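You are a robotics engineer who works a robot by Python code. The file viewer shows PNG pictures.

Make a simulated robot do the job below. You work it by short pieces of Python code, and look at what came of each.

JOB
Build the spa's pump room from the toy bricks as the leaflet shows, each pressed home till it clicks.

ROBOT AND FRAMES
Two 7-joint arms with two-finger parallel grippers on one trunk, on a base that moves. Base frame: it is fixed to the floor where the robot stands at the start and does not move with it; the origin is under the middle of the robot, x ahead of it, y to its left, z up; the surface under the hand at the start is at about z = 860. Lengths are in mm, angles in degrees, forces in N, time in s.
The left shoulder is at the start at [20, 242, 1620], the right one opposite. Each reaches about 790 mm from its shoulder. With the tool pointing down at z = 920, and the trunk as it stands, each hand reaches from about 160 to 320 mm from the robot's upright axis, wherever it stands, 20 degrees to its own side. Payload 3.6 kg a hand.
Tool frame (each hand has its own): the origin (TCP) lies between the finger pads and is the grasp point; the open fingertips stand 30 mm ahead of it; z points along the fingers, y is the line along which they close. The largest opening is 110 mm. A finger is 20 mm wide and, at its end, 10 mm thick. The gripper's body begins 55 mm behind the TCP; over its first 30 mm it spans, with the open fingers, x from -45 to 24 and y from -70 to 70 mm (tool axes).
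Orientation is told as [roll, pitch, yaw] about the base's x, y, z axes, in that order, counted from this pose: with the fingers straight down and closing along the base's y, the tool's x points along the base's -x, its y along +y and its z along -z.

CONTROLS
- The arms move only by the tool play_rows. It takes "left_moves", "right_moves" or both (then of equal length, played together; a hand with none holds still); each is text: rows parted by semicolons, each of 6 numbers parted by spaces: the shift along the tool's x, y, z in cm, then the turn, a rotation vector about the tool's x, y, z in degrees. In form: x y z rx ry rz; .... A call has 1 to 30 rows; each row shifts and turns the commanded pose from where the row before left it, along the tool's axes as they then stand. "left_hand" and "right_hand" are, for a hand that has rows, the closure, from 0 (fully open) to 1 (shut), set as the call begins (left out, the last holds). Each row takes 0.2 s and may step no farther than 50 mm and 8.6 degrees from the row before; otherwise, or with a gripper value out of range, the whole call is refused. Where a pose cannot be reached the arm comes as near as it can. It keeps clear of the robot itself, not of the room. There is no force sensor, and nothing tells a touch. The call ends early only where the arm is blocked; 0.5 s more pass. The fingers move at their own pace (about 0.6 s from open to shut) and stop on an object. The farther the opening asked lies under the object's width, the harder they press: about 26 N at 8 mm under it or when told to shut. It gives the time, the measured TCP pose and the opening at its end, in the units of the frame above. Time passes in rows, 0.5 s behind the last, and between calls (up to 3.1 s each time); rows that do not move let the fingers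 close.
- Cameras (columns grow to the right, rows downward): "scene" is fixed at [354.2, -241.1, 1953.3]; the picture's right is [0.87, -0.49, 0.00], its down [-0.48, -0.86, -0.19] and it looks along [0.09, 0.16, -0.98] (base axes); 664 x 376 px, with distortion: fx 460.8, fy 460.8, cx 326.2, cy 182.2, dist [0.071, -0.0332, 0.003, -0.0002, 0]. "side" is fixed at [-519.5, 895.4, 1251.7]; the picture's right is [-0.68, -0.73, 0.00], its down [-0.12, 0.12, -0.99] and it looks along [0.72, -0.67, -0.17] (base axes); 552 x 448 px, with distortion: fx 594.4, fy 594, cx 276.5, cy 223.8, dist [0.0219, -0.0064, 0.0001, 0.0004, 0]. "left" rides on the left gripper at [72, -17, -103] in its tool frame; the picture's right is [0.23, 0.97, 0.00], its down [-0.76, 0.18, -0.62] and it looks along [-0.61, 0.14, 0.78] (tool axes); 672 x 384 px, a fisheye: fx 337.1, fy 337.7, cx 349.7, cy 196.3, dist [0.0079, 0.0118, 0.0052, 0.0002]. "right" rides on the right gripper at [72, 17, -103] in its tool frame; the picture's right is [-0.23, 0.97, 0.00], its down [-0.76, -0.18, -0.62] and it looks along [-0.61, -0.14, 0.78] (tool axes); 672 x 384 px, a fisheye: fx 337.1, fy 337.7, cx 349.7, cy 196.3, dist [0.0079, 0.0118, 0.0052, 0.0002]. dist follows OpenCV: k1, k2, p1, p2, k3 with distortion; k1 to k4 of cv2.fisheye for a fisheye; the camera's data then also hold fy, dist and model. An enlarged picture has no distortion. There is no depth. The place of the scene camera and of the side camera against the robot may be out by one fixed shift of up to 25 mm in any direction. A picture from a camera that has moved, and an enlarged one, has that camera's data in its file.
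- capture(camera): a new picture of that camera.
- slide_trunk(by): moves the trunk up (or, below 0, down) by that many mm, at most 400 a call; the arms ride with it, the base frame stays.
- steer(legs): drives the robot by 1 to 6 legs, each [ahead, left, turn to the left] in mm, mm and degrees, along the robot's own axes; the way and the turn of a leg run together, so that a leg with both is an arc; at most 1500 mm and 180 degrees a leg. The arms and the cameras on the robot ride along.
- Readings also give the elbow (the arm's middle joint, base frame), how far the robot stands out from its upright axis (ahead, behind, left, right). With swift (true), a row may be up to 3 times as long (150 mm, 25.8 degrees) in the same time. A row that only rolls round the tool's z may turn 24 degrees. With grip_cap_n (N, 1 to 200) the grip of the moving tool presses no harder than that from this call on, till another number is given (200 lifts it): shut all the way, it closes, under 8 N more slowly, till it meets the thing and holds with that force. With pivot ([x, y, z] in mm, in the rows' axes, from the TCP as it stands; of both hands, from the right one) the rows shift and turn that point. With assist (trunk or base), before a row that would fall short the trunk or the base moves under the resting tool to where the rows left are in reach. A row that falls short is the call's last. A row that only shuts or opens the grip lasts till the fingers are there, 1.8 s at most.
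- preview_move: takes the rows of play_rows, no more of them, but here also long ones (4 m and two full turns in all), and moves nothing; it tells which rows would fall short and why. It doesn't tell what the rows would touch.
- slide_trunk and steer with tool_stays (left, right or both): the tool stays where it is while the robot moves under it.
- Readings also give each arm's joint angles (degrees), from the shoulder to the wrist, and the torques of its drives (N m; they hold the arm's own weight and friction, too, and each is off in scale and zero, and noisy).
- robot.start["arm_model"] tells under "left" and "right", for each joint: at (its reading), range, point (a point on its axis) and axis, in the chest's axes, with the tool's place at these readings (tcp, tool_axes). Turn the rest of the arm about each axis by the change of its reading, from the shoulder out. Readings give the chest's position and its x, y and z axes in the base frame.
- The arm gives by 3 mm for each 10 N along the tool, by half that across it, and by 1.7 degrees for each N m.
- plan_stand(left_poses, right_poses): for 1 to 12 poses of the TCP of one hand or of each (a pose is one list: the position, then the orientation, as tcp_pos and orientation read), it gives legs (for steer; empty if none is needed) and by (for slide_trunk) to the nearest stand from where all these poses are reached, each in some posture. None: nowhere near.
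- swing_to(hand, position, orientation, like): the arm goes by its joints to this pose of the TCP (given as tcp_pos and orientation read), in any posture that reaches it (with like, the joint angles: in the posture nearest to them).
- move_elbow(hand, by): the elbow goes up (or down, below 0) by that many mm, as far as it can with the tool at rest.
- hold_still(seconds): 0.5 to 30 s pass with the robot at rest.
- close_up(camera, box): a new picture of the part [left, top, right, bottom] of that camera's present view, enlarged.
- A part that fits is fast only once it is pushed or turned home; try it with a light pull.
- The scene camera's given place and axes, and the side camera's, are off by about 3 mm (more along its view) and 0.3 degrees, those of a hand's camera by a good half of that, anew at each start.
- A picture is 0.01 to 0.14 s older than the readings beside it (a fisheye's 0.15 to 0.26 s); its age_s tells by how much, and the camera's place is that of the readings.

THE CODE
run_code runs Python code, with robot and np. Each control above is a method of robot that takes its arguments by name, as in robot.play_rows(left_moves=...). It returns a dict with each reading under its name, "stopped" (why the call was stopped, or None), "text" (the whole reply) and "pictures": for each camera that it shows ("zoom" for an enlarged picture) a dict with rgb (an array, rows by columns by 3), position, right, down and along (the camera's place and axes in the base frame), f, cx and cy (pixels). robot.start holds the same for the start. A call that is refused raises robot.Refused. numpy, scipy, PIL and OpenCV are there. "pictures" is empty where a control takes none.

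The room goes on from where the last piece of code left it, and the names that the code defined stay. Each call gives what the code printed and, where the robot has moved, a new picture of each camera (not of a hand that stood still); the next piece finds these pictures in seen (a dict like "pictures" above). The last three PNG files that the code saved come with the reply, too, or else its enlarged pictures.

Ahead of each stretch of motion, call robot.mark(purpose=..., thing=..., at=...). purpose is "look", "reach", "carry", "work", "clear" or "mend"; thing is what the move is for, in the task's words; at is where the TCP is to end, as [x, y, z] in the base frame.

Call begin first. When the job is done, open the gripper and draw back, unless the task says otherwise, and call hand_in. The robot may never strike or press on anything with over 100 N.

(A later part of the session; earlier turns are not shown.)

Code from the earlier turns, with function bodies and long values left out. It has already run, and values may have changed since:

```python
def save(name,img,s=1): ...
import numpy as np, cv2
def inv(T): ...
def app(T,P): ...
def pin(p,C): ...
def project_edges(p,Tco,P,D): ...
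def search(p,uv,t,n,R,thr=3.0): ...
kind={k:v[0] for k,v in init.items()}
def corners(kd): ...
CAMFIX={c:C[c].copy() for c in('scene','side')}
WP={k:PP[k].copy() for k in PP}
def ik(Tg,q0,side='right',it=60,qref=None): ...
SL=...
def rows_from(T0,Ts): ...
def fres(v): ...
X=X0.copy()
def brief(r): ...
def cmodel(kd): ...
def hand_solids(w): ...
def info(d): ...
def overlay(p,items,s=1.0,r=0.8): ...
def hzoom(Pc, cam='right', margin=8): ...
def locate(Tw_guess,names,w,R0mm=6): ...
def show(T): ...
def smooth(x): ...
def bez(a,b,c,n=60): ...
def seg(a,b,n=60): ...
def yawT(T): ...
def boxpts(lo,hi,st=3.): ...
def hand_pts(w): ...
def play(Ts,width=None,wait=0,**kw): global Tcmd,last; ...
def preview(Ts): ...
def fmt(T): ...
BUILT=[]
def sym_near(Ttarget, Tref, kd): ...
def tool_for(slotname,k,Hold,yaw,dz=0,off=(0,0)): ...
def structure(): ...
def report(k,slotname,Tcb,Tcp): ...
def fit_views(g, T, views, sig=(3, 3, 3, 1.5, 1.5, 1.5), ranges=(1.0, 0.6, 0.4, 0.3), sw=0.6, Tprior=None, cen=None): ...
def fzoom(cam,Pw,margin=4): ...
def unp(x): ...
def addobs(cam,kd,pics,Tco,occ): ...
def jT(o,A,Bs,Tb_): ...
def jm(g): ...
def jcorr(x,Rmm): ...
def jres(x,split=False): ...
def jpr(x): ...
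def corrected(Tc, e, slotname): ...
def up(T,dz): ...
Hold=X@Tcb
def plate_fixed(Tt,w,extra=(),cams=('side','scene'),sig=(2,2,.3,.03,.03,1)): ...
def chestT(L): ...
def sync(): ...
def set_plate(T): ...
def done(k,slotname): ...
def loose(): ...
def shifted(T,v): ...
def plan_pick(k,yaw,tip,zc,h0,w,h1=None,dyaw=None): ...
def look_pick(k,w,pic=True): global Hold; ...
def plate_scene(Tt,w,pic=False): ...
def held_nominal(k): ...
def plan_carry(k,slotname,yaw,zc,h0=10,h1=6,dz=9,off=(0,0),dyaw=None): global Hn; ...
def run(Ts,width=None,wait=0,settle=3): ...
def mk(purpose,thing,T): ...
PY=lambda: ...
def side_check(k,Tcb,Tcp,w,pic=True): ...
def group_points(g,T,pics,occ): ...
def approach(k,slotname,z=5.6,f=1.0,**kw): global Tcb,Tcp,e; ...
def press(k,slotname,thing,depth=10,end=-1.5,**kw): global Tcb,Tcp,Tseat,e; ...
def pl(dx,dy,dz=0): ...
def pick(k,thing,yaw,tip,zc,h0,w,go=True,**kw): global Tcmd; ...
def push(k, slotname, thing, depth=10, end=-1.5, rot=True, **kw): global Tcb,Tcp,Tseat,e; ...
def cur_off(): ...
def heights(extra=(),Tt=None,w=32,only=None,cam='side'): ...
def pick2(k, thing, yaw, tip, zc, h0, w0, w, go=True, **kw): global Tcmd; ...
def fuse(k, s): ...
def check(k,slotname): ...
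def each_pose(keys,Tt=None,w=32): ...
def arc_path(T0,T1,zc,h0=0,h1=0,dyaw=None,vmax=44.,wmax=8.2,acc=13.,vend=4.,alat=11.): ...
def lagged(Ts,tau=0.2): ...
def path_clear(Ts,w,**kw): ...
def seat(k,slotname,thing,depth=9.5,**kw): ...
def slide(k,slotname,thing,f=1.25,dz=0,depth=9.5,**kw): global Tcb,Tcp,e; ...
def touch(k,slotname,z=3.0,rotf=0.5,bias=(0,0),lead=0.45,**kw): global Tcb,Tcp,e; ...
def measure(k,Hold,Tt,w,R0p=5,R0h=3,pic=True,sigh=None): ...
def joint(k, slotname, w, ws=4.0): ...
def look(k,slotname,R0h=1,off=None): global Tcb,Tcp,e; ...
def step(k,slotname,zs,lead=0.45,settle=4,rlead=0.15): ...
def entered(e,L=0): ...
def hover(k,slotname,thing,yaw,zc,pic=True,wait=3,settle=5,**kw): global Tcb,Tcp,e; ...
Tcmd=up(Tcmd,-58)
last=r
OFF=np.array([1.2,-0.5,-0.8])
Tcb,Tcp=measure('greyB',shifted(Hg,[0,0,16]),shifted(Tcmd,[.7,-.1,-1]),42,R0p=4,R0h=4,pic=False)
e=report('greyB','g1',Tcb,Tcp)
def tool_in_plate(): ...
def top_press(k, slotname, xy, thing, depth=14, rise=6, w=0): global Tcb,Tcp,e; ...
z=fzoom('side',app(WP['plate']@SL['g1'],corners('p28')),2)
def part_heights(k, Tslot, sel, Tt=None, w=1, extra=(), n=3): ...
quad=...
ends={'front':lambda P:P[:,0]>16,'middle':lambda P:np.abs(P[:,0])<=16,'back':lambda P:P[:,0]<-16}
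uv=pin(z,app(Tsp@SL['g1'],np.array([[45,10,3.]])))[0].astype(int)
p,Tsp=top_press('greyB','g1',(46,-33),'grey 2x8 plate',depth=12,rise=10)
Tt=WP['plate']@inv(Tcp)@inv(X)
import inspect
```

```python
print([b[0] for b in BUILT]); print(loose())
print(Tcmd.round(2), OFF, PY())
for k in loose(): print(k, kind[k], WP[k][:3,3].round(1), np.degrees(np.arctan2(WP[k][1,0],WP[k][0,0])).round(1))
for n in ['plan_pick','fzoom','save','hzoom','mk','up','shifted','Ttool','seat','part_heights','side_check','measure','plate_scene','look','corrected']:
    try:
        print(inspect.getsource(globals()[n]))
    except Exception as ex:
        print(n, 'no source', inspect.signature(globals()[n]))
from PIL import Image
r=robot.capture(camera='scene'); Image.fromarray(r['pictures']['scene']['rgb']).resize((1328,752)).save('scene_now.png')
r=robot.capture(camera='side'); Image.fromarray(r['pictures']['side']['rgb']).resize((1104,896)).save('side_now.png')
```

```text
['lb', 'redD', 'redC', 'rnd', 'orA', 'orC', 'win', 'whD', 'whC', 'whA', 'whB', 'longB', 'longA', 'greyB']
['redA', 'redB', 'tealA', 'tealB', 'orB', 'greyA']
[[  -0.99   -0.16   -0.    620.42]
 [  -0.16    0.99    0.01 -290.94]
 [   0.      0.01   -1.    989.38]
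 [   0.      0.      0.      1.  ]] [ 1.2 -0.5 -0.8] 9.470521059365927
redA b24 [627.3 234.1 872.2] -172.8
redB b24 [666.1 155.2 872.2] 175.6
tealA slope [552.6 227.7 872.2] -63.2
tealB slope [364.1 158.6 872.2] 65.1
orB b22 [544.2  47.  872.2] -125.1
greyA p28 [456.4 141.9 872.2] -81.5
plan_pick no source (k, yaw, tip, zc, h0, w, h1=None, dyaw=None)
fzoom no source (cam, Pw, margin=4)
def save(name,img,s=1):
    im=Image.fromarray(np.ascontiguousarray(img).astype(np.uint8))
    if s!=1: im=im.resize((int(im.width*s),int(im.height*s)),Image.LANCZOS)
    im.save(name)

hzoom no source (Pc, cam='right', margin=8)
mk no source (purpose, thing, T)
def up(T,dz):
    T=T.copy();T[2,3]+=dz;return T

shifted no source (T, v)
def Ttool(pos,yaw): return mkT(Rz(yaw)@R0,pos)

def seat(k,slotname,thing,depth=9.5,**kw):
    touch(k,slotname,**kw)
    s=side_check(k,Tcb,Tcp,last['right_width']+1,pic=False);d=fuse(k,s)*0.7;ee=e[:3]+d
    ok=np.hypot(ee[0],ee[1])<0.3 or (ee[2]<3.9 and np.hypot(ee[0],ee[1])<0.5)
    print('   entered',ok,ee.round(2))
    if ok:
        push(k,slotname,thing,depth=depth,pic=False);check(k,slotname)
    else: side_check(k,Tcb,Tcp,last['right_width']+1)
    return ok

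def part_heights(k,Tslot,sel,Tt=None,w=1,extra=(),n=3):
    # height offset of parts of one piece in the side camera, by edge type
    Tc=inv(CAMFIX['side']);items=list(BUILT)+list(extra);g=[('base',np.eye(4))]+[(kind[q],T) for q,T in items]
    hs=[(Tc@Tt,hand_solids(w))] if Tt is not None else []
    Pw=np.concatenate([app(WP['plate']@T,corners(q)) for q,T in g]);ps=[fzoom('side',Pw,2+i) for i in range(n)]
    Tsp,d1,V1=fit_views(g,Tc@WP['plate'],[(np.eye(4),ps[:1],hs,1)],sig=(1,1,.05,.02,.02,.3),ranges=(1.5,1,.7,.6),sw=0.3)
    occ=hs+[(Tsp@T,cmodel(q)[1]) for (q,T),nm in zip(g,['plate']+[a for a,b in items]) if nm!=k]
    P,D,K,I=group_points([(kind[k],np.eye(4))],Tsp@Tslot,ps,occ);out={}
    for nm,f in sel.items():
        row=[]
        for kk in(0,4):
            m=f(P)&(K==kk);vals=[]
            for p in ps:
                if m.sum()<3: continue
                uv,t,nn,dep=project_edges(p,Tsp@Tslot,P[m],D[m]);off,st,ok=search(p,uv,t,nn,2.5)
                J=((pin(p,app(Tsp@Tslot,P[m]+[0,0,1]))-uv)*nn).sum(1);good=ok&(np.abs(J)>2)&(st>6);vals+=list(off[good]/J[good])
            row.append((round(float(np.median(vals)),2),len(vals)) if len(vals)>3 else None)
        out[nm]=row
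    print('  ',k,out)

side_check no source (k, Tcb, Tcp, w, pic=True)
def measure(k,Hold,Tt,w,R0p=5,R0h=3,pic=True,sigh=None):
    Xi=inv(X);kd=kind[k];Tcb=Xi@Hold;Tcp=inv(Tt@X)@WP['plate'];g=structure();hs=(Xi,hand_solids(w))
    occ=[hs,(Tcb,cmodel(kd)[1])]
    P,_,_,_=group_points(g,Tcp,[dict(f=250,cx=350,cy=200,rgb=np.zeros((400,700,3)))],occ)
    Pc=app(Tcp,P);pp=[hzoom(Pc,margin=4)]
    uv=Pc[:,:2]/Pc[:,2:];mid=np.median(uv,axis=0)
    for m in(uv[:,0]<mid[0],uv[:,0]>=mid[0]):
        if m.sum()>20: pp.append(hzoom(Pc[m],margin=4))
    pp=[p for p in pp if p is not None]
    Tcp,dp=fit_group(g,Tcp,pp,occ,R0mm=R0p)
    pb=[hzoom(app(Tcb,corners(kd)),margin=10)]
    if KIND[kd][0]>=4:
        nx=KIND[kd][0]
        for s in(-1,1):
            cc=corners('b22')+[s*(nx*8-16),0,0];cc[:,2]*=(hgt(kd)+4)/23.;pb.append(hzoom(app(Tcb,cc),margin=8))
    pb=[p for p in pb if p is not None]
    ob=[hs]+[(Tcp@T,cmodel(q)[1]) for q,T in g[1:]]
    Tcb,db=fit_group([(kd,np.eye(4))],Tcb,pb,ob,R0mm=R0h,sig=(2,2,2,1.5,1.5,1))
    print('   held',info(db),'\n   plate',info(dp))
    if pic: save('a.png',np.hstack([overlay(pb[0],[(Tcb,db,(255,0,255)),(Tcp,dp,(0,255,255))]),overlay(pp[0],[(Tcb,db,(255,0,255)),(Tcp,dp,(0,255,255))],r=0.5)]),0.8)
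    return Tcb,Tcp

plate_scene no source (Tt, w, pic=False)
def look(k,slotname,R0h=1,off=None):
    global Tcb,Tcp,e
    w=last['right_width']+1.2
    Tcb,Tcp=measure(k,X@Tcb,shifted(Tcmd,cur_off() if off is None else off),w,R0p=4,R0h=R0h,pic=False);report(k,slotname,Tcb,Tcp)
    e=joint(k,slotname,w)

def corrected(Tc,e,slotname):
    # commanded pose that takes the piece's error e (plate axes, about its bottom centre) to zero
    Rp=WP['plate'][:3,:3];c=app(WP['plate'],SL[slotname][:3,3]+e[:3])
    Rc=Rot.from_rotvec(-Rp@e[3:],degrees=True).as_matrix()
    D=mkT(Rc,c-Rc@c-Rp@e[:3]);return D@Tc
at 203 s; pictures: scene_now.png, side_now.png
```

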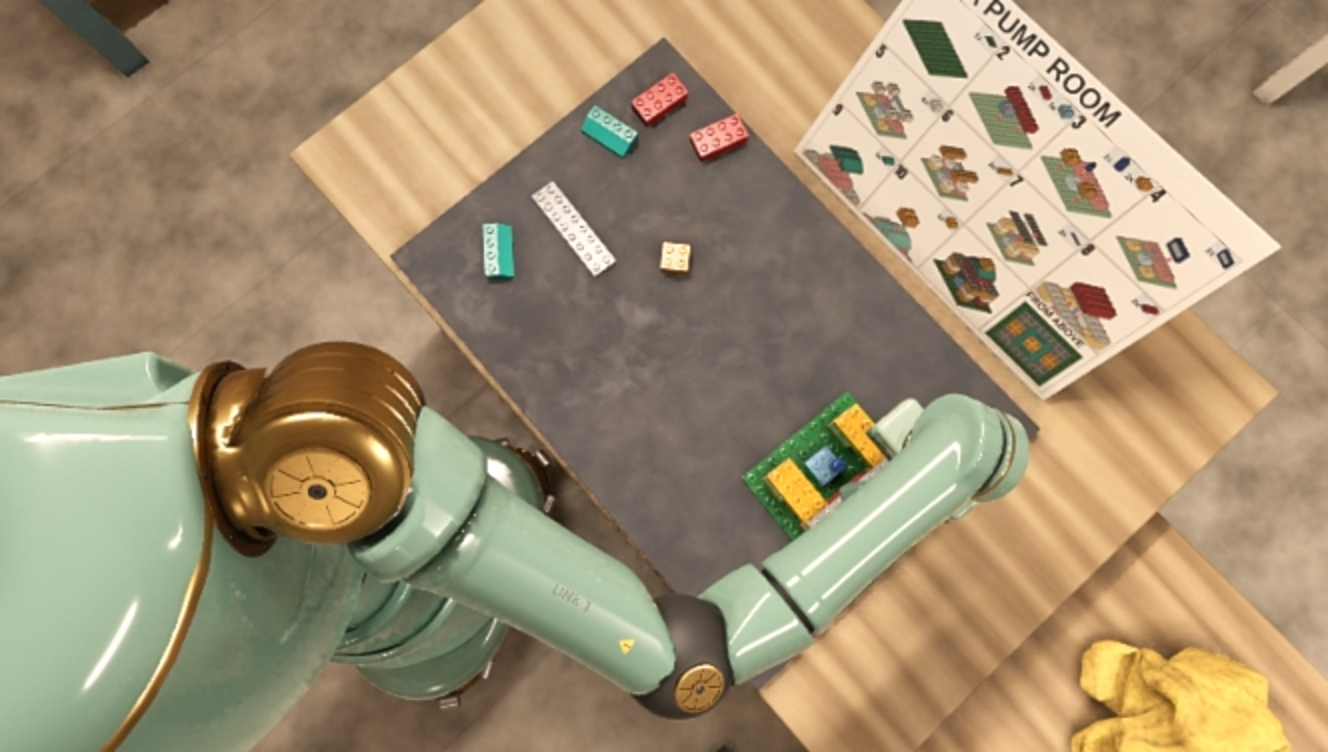

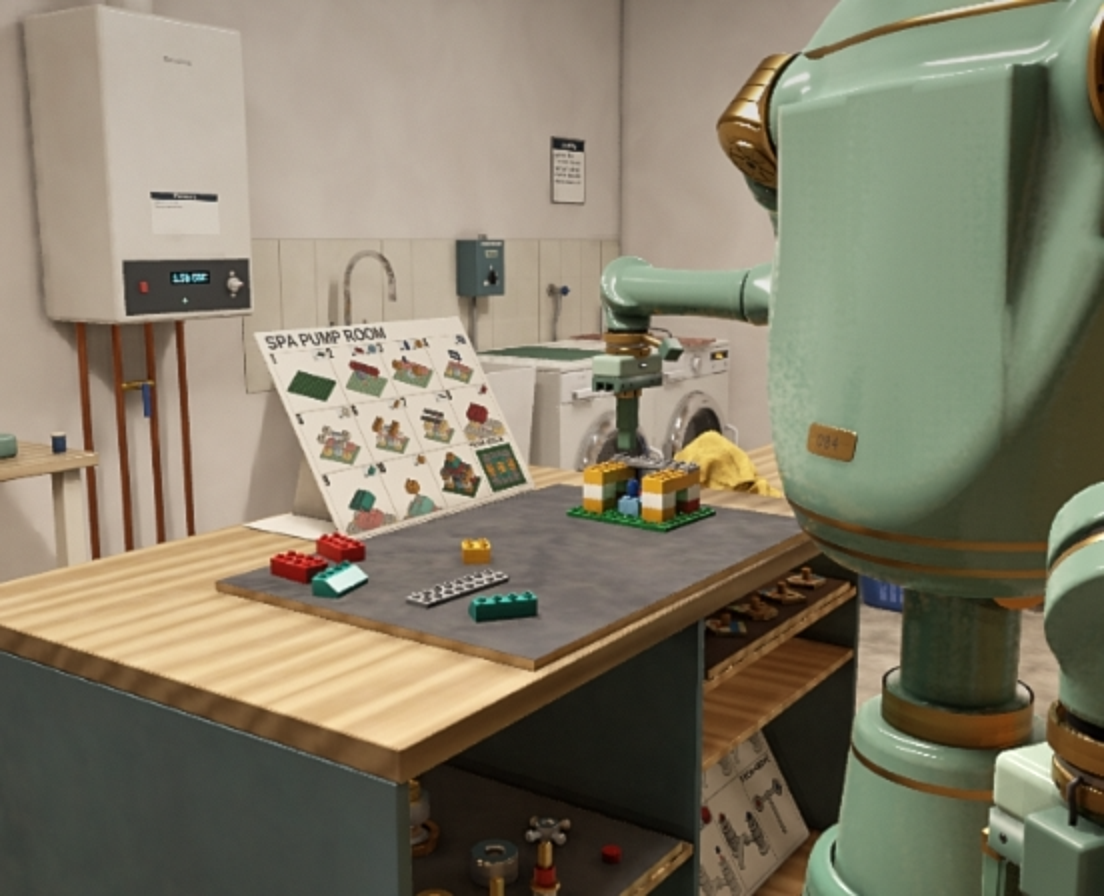

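```python
r=robot.close_up(camera='scene',box=[395,40,575,200]); save('leaf1.png',r['pictures']['zoom']['rgb'],1.5); print(r['pictures']['zoom']['rgb'].shape)
r=robot.close_up(camera='side',box=[150,190,270,270]); save('leaf2.png',r['pictures']['zoom']['rgb'],1.5)
r=robot.close_up(camera='scene',box=[462,110,562,200]); save('leaf3.png',r['pictures']['zoom']['rgb'],1.5)
```

```text
(377, 664, 3)
at 203 s; pictures: leaf1.png, leaf2.png, leaf3.png
```

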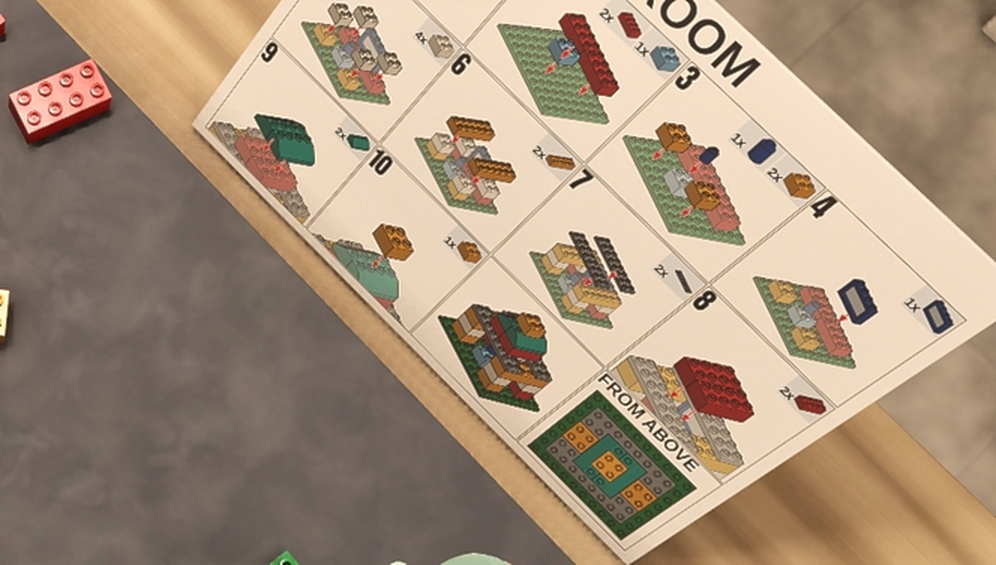

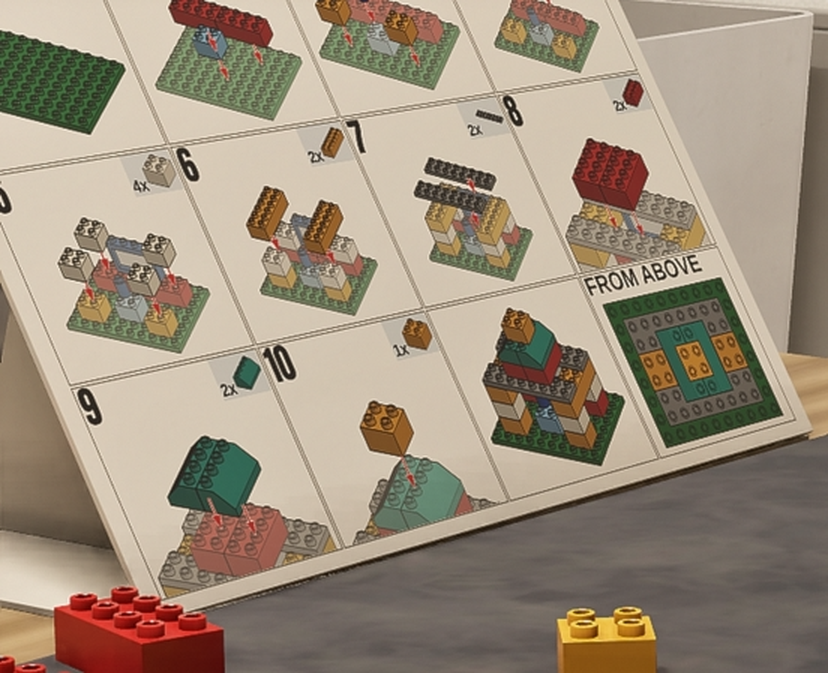

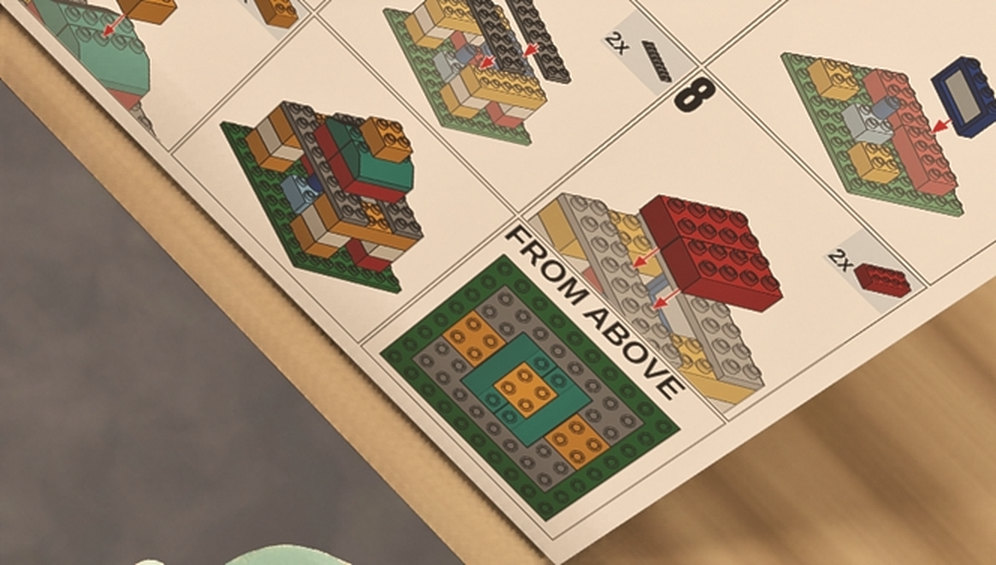

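```python
for yaw in (98.5,-81.5):
    Ts=plan_pick('greyA',yaw,3.0,1010,8,44,h1=20)
    print(len(Ts)); print(np.array([np.r_[T[:3,3],np.degrees(np.arctan2(T[1,1],T[0,1]))-90] for T in Ts]).round(1))
    print(Hold.round(2))
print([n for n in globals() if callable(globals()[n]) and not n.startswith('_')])
print(last['right_joint angles'] if 'right_joint angles' in last else last.keys())
```

```text
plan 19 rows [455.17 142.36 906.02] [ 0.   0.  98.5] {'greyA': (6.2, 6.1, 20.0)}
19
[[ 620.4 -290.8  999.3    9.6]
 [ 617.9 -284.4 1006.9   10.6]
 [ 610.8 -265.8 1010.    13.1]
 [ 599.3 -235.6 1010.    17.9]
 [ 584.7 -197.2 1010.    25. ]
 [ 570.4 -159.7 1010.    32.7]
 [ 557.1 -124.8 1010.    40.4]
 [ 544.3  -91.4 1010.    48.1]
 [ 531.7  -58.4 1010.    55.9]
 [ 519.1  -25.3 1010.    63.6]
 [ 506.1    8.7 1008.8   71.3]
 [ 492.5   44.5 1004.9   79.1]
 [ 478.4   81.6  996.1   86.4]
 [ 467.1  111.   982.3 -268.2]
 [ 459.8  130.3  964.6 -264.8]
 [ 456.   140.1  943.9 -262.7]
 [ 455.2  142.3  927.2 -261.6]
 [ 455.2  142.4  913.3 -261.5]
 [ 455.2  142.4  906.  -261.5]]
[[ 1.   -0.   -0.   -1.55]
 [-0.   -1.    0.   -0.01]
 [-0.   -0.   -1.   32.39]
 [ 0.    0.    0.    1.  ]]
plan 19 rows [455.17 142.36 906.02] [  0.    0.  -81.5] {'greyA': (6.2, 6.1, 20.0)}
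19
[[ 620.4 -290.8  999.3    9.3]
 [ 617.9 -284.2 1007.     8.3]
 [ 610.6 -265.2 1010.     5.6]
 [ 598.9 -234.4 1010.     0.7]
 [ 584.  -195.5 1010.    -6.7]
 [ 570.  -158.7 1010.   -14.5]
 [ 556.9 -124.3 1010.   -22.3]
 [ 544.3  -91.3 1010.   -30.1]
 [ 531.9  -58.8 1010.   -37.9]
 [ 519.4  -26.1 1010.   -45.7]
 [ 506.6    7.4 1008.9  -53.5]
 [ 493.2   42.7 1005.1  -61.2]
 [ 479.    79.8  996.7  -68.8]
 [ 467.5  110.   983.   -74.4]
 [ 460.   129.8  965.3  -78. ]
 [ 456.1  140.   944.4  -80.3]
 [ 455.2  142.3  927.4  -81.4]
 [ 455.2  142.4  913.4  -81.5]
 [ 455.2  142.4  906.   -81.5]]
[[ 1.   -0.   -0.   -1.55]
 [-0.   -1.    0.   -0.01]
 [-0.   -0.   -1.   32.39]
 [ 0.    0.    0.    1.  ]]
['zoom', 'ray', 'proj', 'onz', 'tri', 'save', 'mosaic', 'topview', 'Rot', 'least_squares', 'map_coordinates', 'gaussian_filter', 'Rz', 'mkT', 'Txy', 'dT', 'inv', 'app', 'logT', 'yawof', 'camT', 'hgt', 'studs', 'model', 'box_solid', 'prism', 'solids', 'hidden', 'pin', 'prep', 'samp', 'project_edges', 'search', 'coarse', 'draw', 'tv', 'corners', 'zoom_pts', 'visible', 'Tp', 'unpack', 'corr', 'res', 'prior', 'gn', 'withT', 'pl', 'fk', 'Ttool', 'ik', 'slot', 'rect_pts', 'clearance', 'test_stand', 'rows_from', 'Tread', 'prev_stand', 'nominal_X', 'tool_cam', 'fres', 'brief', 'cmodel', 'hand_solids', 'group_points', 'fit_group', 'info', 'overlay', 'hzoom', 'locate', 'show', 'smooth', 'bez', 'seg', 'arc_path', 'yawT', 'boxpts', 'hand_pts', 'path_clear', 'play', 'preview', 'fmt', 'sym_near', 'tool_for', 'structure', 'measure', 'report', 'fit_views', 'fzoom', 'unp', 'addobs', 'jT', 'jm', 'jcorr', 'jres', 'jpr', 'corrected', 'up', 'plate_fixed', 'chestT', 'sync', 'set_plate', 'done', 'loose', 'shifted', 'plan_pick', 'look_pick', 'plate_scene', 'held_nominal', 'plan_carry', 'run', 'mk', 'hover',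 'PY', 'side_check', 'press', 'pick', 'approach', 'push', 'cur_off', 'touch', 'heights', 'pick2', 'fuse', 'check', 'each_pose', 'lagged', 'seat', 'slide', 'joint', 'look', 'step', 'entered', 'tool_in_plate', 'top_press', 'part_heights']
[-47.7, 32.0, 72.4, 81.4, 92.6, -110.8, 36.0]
at 203 s; pictures: none, as the robot has not moved
```

```python
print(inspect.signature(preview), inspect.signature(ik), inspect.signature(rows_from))
for yaw in (98.5,-81.5):
    Ts=plan_pick('greyA',yaw,3.0,1010,8,44,h1=20)
    r=preview(Ts)
    print(yaw, r if not isinstance(r,dict) else r['text'])
print([ (j['range']) for j in robot.start['arm_model']['right']['joints']] if 'joints' in robot.start['arm_model']['right'] else robot.start['arm_model']['right'])
```

```text
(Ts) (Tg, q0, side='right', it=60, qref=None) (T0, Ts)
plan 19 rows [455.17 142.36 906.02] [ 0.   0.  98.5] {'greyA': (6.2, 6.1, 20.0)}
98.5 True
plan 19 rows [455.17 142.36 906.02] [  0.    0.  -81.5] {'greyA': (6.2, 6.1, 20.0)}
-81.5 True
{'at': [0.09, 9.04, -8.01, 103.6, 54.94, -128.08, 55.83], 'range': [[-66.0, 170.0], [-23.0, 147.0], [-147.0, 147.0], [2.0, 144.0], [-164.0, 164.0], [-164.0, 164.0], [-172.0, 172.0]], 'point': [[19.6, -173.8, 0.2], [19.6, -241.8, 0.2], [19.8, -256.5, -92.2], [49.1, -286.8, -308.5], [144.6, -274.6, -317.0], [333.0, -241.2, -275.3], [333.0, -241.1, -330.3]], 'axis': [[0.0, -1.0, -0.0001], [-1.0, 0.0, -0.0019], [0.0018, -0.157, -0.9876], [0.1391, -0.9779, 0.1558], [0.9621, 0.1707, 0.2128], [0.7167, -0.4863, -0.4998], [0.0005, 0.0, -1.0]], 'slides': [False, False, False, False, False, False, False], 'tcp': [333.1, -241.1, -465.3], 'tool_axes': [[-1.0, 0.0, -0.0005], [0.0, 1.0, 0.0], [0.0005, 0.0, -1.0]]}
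at 203 s; pictures: scene, side
```

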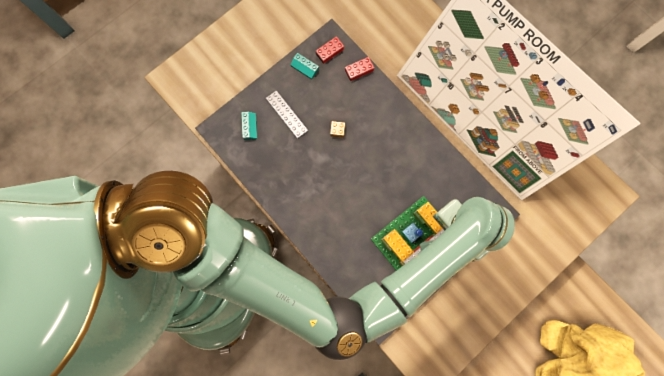

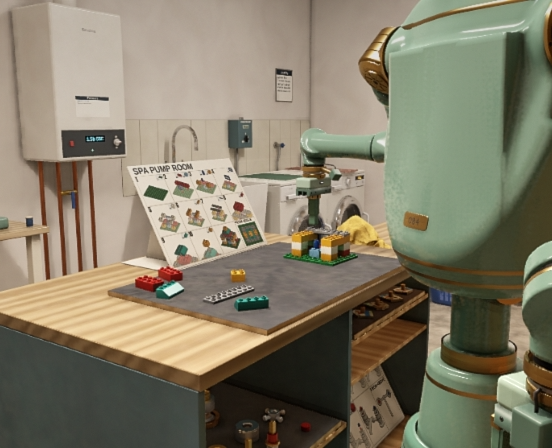

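```python
k='greyA'
Ts=plan_pick(k,98.5,3.3,1010,8,44,h1=20)
mk('reach','front grey roof plate',Ts[-1]);run(Ts,44,wait=0,settle=4)
Tt=look_pick(k,44);res_=plate_scene(Tt,44);print(res_[0].round(2) if res_ is not None else None); print(Hold.round(2),OFF)
```

```text
plan 19 rows [455.17 142.36 906.32] [ 0.   0.  98.5] {'greyA': (6.2, 6.1, 20.1)}
t 207.3 stop None tcp [456.2, 141.2, 900.6] [-0.2, 0.1, 98.6] w 44.1 q [-4.4, 40.0, -5.2, 102.9, 73.9, -109.8, 20.2] chest [-19.2, -20.5, 1357.5]
   rows 23 read-cmd [ 1.  -1.2 -5.7] [-0.2  0.1  0.1]
   pick {'n': 656, 'inl': 0.9, 'med': 0.039, 'sd': array([0.03, 0.02, 0.11, 0.23, 0.15, 0.03])} in tool [  0.31  -0.92 -31.76   0.11  -0.21 179.76] tool-cmd [ 0.42 -1.05 -2.34]
   plate by scene {'n': 4049, 'inl': 0.85, 'med': 0.16, 'sd': array([0.03, 0.03, 0.05, 0.02, 0.02, 0.03])} moved [ 0.37 -0.43  0.01  0.01  0.01  0.03]
[[   0.99   -0.17    0.    571.62]
 [   0.17    0.99   -0.   -266.15]
 [  -0.      0.      1.    872.23]
 [   0.      0.      0.      1.  ]]
[[ 1.    0.   -0.   -0.31]
 [ 0.   -1.    0.   -0.92]
 [-0.   -0.   -1.   31.76]
 [ 0.    0.    0.    1.  ]] [ 1.2 -0.5 -0.8]
at 207 s; pictures: scene, right, side, a.png
```

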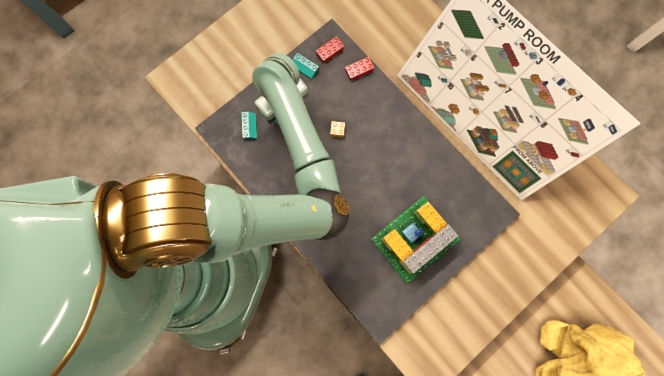

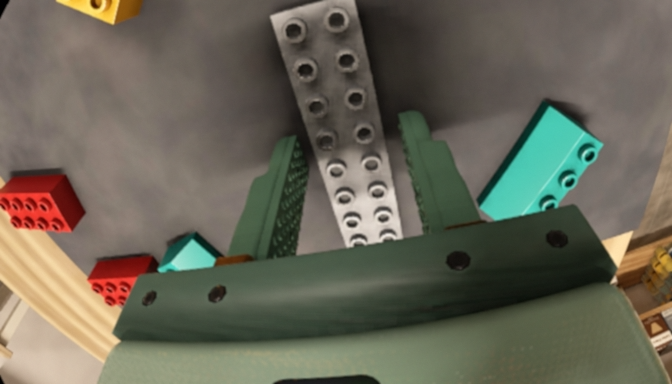

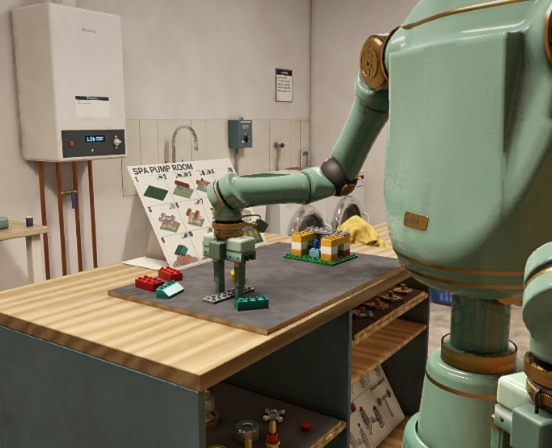

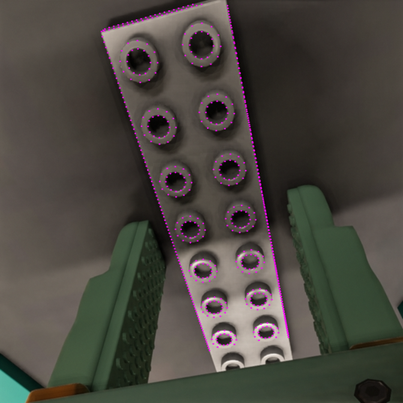

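```python
set_plate(res_[0])
Ts=plan_carry('greyA','g2',PY(),1005,h0=22,h1=12,dz=7.5)
print(np.array([np.r_[T[:3,3],yawT(T)] for T in Ts]).round(1))
```

```text
plan 18 rows [ 564.84 -234.14  976.29] [0.  0.  9.5] w 32 {'longB': (3.4, 3.8, 21.0), 'longA': (3.4, 3.8, 21.0)}
[[ 455.2  142.4  918.6   98.5]
 [ 455.6  141.   941.6   97.5]
 [ 458.3  131.6  962.8   95. ]
 [ 464.2  111.5  980.6   90.9]
 [ 473.8   78.5  994.4   83.8]
 [ 483.6   44.9 1001.1   75.9]
 [ 492.7   13.5 1004.1   68. ]
 [ 501.5  -16.6 1005.    60.1]
 [ 510.1  -46.1 1005.    52.1]
 [ 518.7  -75.8 1005.    44.2]
 [ 527.6 -106.4 1005.    36.3]
 [ 537.1 -138.9 1005.    28.3]
 [ 547.1 -173.1 1005.    20.7]
 [ 555.2 -201.1 1005.    15.3]
 [ 561.2 -221.5 1002.3   11.9]
 [ 564.3 -232.4  995.    10.1]
 [ 564.8 -234.1  983.9    9.5]
 [ 564.8 -234.1  976.3    9.5]]
at 207 s; pictures: none, as the robot has not moved
```

```python
hover('greyA','g2','front grey roof plate',PY(),1005,h0=22,h1=12,dz=7.5,wait=3)
```

```text
plan 18 rows [ 564.84 -234.14  976.29] [0.  0.  9.5] w 32 {'longB': (3.4, 3.8, 21.0), 'longA': (3.4, 3.8, 21.0)}
t 212.9 stop None tcp [568.6, -235.1, 973.2] [0.0, 0.1, 9.9] w 30.9 q [-46.6, 23.2, 67.0, 100.0, 90.1, -113.8, 48.8] chest [-19.2, -20.7, 1357.6]
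   rows 26 read-cmd [ 3.8 -1.  -3.1] [-0.   0.1  0.4]
   held {'n': 544, 'inl': 0.92, 'med': 0.041, 'sd': array([0.02, 0.02, 0.08, 0.21, 0.1 , 0.03])} 
   plate {'n': 1856, 'inl': 0.86, 'med': 0.069, 'sd': array([0.01, 0.02, 0.04, 0.03, 0.02, 0.01])}
   piece - slot (plate axes) [0.64 0.82 7.36 0.24 0.05 0.24] | in tool [  0.33  -0.17 -31.06  -0.21  -0.19 179.81] | tool [ 566.41 -233.6   974.64] [ 0.04 -0.15  9.93] tool-cmd [ 1.57  0.54 -1.65]
   joint [ 0.62  0.8   7.4   0.13 -0.08  0.24] {'n': [530, 540], 'med': [0.051, 0.144], 'sd': array([0.03, 0.03, 0.03, 0.12, 0.03, 0.05])}
   side camera sees the piece shifted right 0.18, down 0.02 [0.131] [0.143] [541]
at 213 s; pictures: scene, right, side, a.png
```

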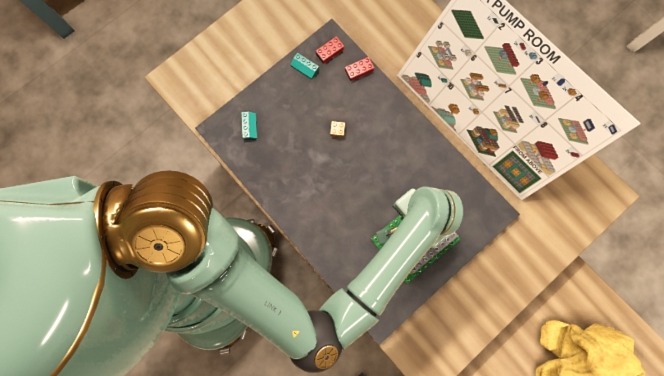

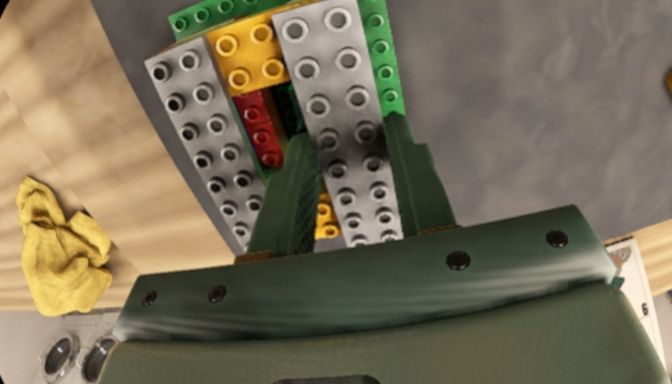

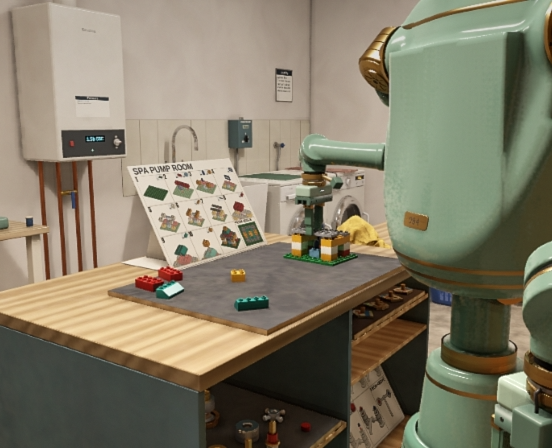

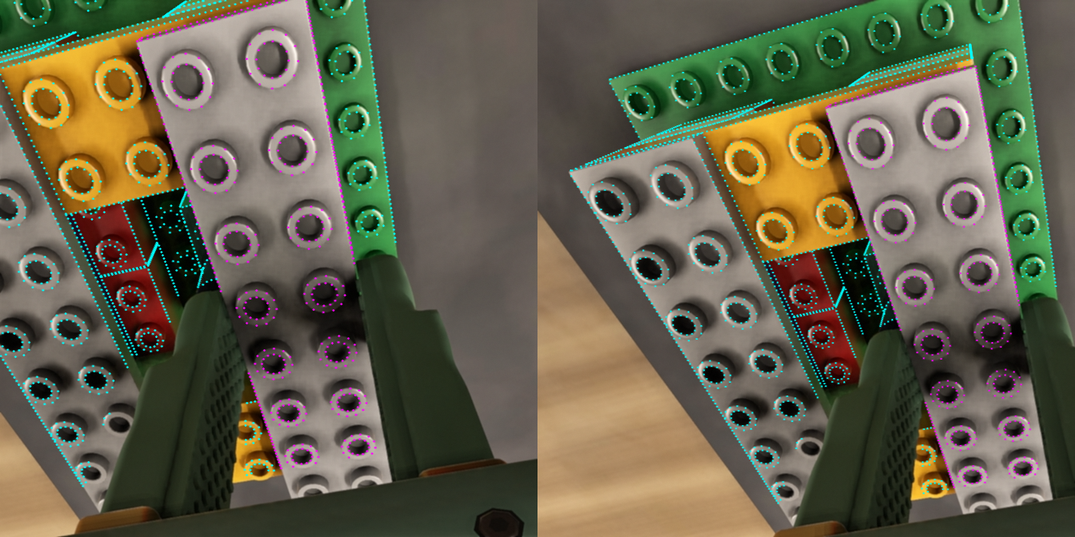

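```python
step('greyA','g2',[6.0,4.9,3.8,3.0],lead=0.45,settle=3); print(entered(e,48))
```

```text
t 214.4 stop None tcp [567.7, -236.4, 968.4] [0.0, 0.0, 9.6] w 30.9 q [-46.3, 22.9, 66.7, 99.6, 89.4, -113.3, 48.6] chest [-19.1, -20.7, 1357.6]
   rows 7 read-cmd [ 3.1 -1.8 -3.5] [0.   0.   0.19]
   held {'n': 545, 'inl': 0.82, 'med': 0.05, 'sd': array([0.02, 0.02, 0.09, 0.23, 0.11, 0.03])} 
   plate {'n': 1793, 'inl': 0.86, 'med': 0.072, 'sd': array([0.01, 0.02, 0.04, 0.03, 0.02, 0.01])}
   piece - slot (plate axes) [-0.05  0.02  3.8   0.19  0.24 -0.11] | in tool [  0.32  -0.15 -31.01  -0.22  -0.36 179.75] | tool [ 565.88 -234.48  971.03] [-0.03 -0.12  9.64] tool-cmd [ 1.31  0.15 -0.85]
   joint [ 0.01 -0.04  3.52  0.1  -0.   -0.13] {'n': [529, 539], 'med': [0.054, 0.13], 'sd': array([0.03, 0.03, 0.03, 0.12, 0.03, 0.05])}
True
at 214 s; pictures: scene, right, side, 901_zoom.png, 902_zoom.png, 903_zoom.png
```

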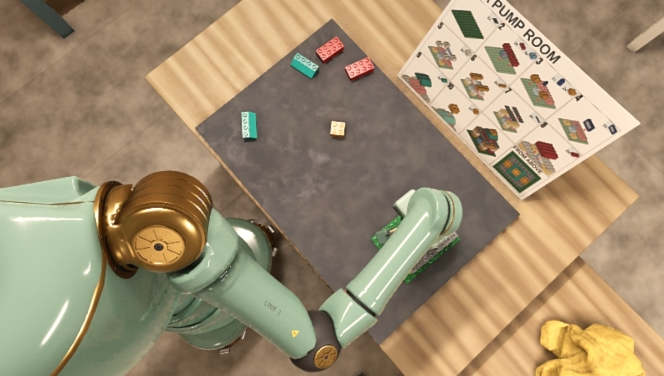

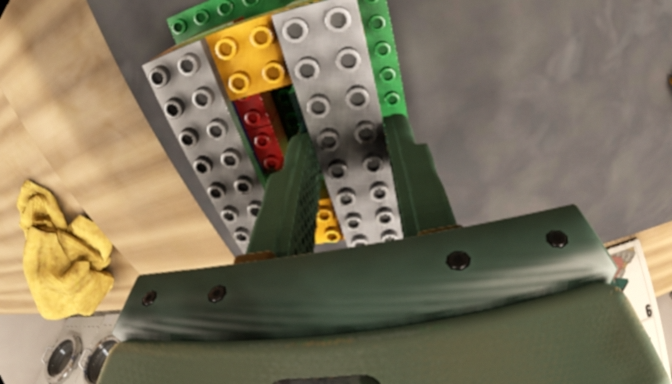

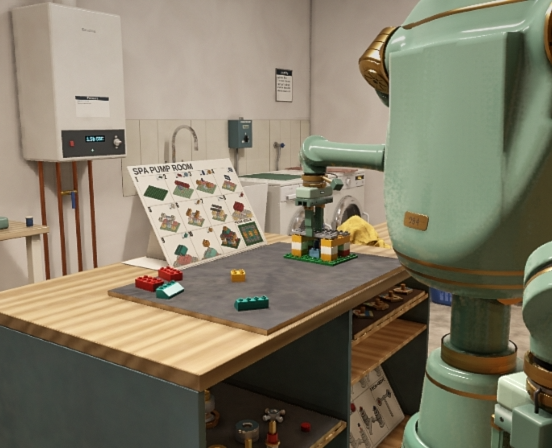

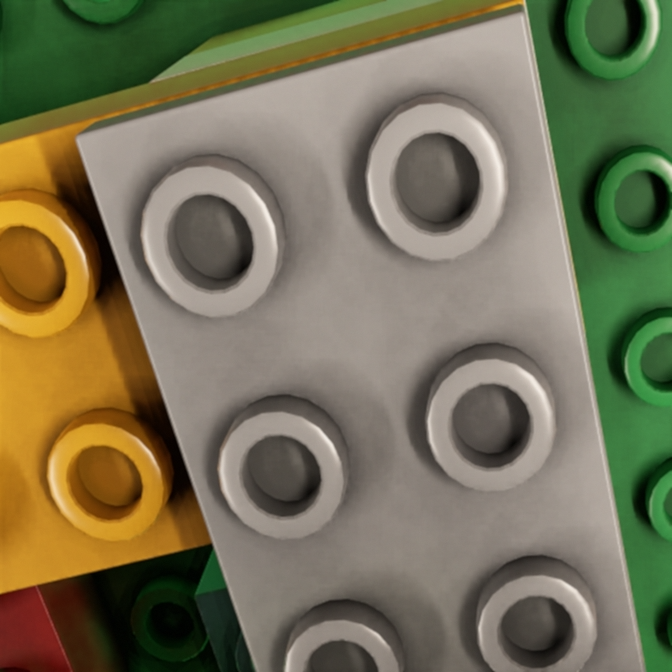

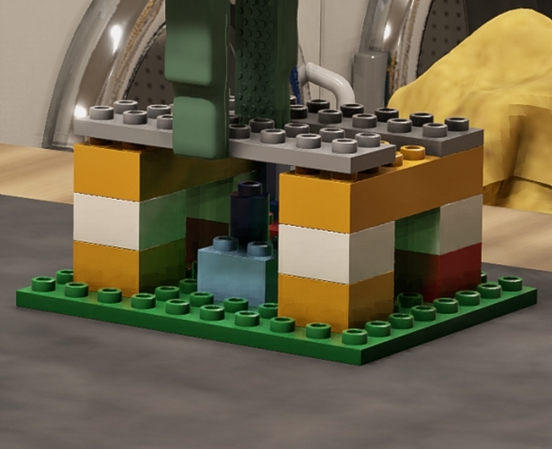

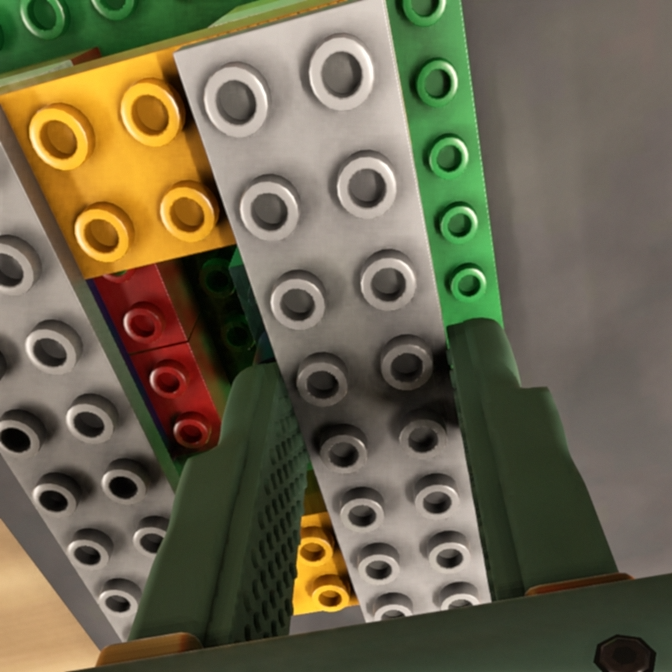

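```python
push('greyA','g2','front grey roof plate',depth=13,pic=False); e=joint('greyA','g2',last['right_width']+1); _=check('greyA','g2')
```

```text
t 216.7 stop None tcp [566.3, -234.9, 965.5] [-0.6, -0.4, 9.4] w 30.9 q [-45.4, 22.2, 66.6, 99.7, 87.7, -112.9, 47.9] chest [-19.5, -20.6, 1357.5]
   rows 11 read-cmd [ 1.7 -0.3 -1.4] [-0.51 -0.4  -0.01]
   torques [-5.05, 5.8, 3.59, 2.86, 0.61, -0.02, 0.01]
   held {'n': 528, 'inl': 0.87, 'med': 0.044, 'sd': array([0.02, 0.03, 0.09, 0.23, 0.11, 0.03])} 
   plate {'n': 1782, 'inl': 0.87, 'med': 0.069, 'sd': array([0.01, 0.02, 0.04, 0.03, 0.02, 0.01])}
   piece - slot (plate axes) [-0.    0.03 -0.02 -0.18  0.08 -0.04] | in tool [  0.3   -0.16 -30.94  -0.22  -0.77 179.79] | tool [ 565.61 -234.3   967.13] [-0.41 -0.68  9.68] tool-cmd [1.05 0.28 0.27]
   side camera sees the piece shifted right 0.03, down 0.04 [0.127] [0.129] [478]
   joint [-0.   -0.01  0.03 -0.55 -0.03 -0.01] {'n': [498, 474], 'med': [0.061, 0.113], 'sd': array([0.03, 0.03, 0.03, 0.12, 0.03, 0.05])}
   heights {'plate': (-0.02, 781), 'lb': (0.17, 126), 'redD': (-0.01, 8), 'redC': (-0.0, 24), 'rnd': (0.17, 105), 'orA': (0.35, 44), 'orC': (0.29, 49), 'win': None, 'whD': (-0.13, 41), 'whC': (-0.28, 70), 'whA': None, 'whB': (0.24, 65), 'longB': (-0.04, 161), 'longA': (0.01, 116), 'greyB': (-0.06, 348), 'greyA': (-0.08, 463)}
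at 217 s; pictures: scene, right, side, b.png
```

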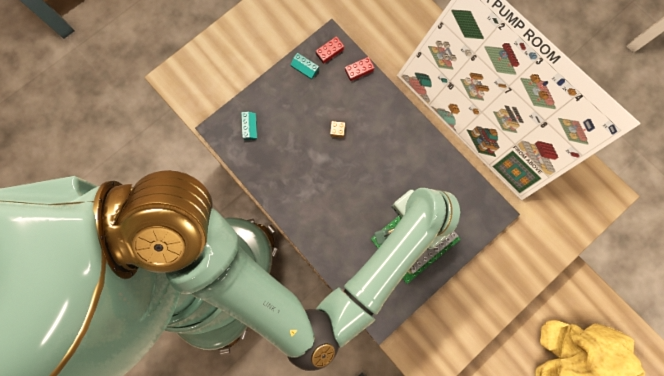

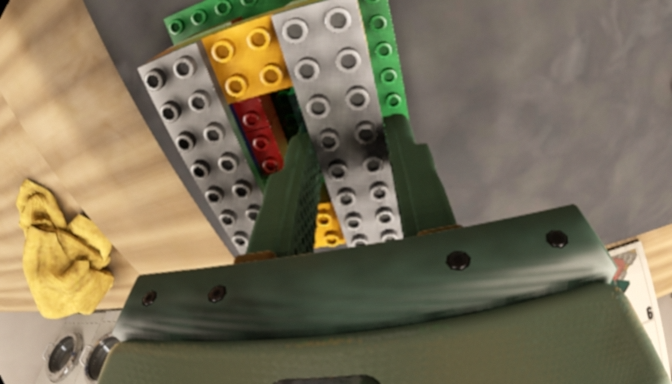

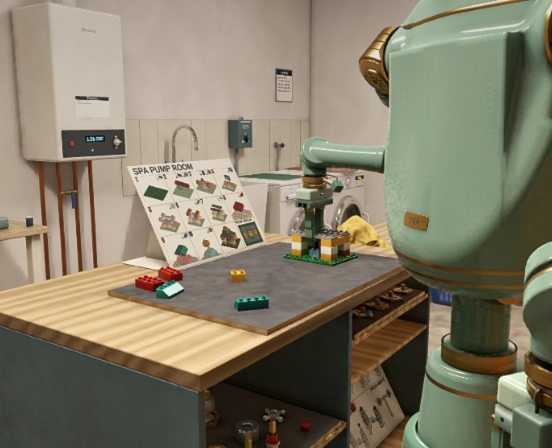

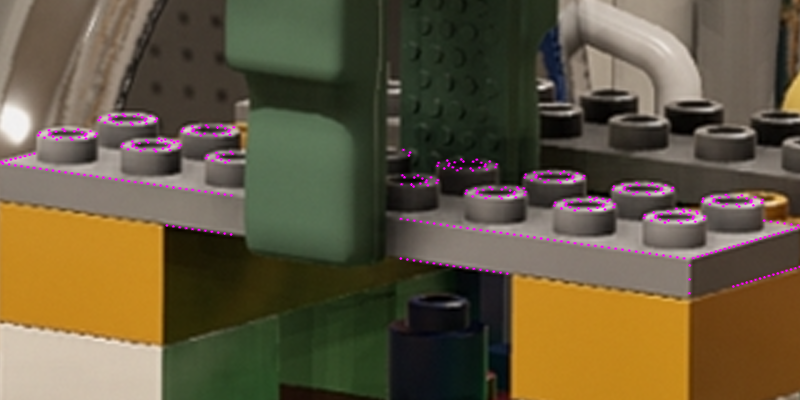

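```python
done('greyA','g2')
pick('redA','red roof brick',7.2,8.5,1002,22,44,go=False,h1=22)
T0=Tcmd.copy();Tcmd=up(T0,1.0);Ts=plan_pick('redA',7.2,8.5,1002,22,44,h1=22);Tcmd=T0
print(np.array([np.r_[T[:3,3],yawT(T)] for T in Ts]).round(1)); print(preview(Ts)); print(Hold.round(2))
```

```text
plan 19 rows [626.05 234.56 911.52] [0.  0.  7.2] {'redA': (6.2, 5.1, 18.9), 'greyA': (5.7, 5.7, 0.0)}
plan 19 rows [626.05 234.56 911.52] [0.  0.  7.2] {'redA': (6.2, 5.1, 18.9), 'greyA': (5.7, 5.7, 0.0)}
[[ 564.6 -234.6  980.     9.4]
 [ 564.6 -234.3  992.4    9.4]
 [ 565.6 -226.3  999.6    9.4]
 [ 568.5 -204.8 1002.     9.3]
 [ 572.9 -170.7 1002.     9.2]
 [ 578.4 -128.8 1002.     9. ]
 [ 583.9  -86.7 1002.     8.8]
 [ 589.5  -44.7 1002.     8.6]
 [ 595.    -2.6 1002.     8.4]
 [ 600.5   39.5 1002.     8.1]
 [ 606.    81.5 1002.     7.9]
 [ 611.5  123.6 1000.7    7.7]
 [ 616.9  164.5  995.2    7.5]
 [ 621.2  197.6  984.7    7.4]
 [ 624.1  220.   969.6    7.3]
 [ 625.7  231.8  950.9    7.2]
 [ 626.1  234.6  933.6    7.2]
 [ 626.1  234.6  918.9    7.2]
 [ 626.1  234.6  911.5    7.2]]
True
[[ 1.    0.   -0.   -0.31]
 [ 0.   -1.    0.   -0.92]
 [-0.   -0.   -1.   31.76]
 [ 0.    0.    0.    1.  ]]
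at 217 s; pictures: scene, side
```

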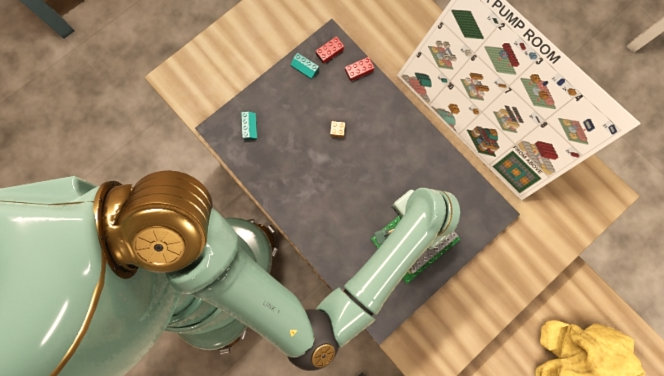

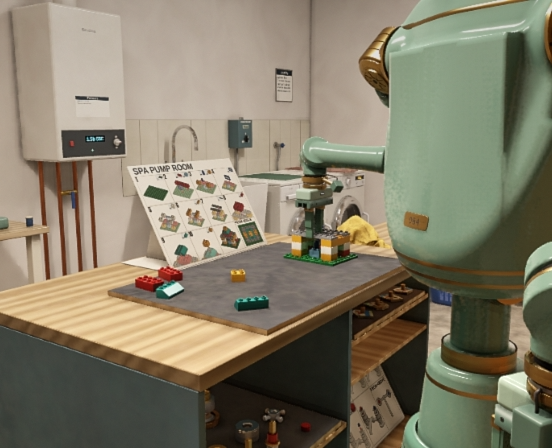

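```python
res_=pick('redA','red roof brick',7.2,8.5,1002,22,44,go=True,h1=22); print(Hold.round(2))
```

```text
plan 19 rows [626.05 234.56 911.52] [0.  0.  7.2] {'redA': (6.2, 5.1, 18.9), 'greyA': (5.7, 5.7, 0.0)}
t 221.9 stop None tcp [626.8, 233.2, 905.2] [-0.3, -0.1, 7.3] w 43.5 q [37.6, 37.3, -14.4, 43.4, 68.1, -96.4, 75.1] chest [-19.1, -20.4, 1357.7]
   rows 24 read-cmd [ 0.7 -1.4 -6.3] [-0.3 -0.1  0.1]
   pick {'n': 456, 'inl': 0.83, 'med': 0.039, 'sd': array([0.05, 0.03, 0.11, 0.13, 0.1 , 0.05])} in tool [  1.54  -0.83 -35.68  -0.16  -0.19 179.88] tool-cmd [-0.56  0.21 -3.63]
   plate by scene {'n': 4113, 'inl': 0.83, 'med': 0.16, 'sd': array([0.03, 0.03, 0.05, 0.02, 0.02, 0.03])} moved [-0.2   0.17  0.01  0.01  0.   -0.13]
[[ 1.    0.   -0.   -1.54]
 [ 0.   -1.   -0.   -0.83]
 [-0.    0.   -1.   35.68]
 [ 0.    0.    0.    1.  ]]
at 222 s; pictures: scene, right, side, a.png
```

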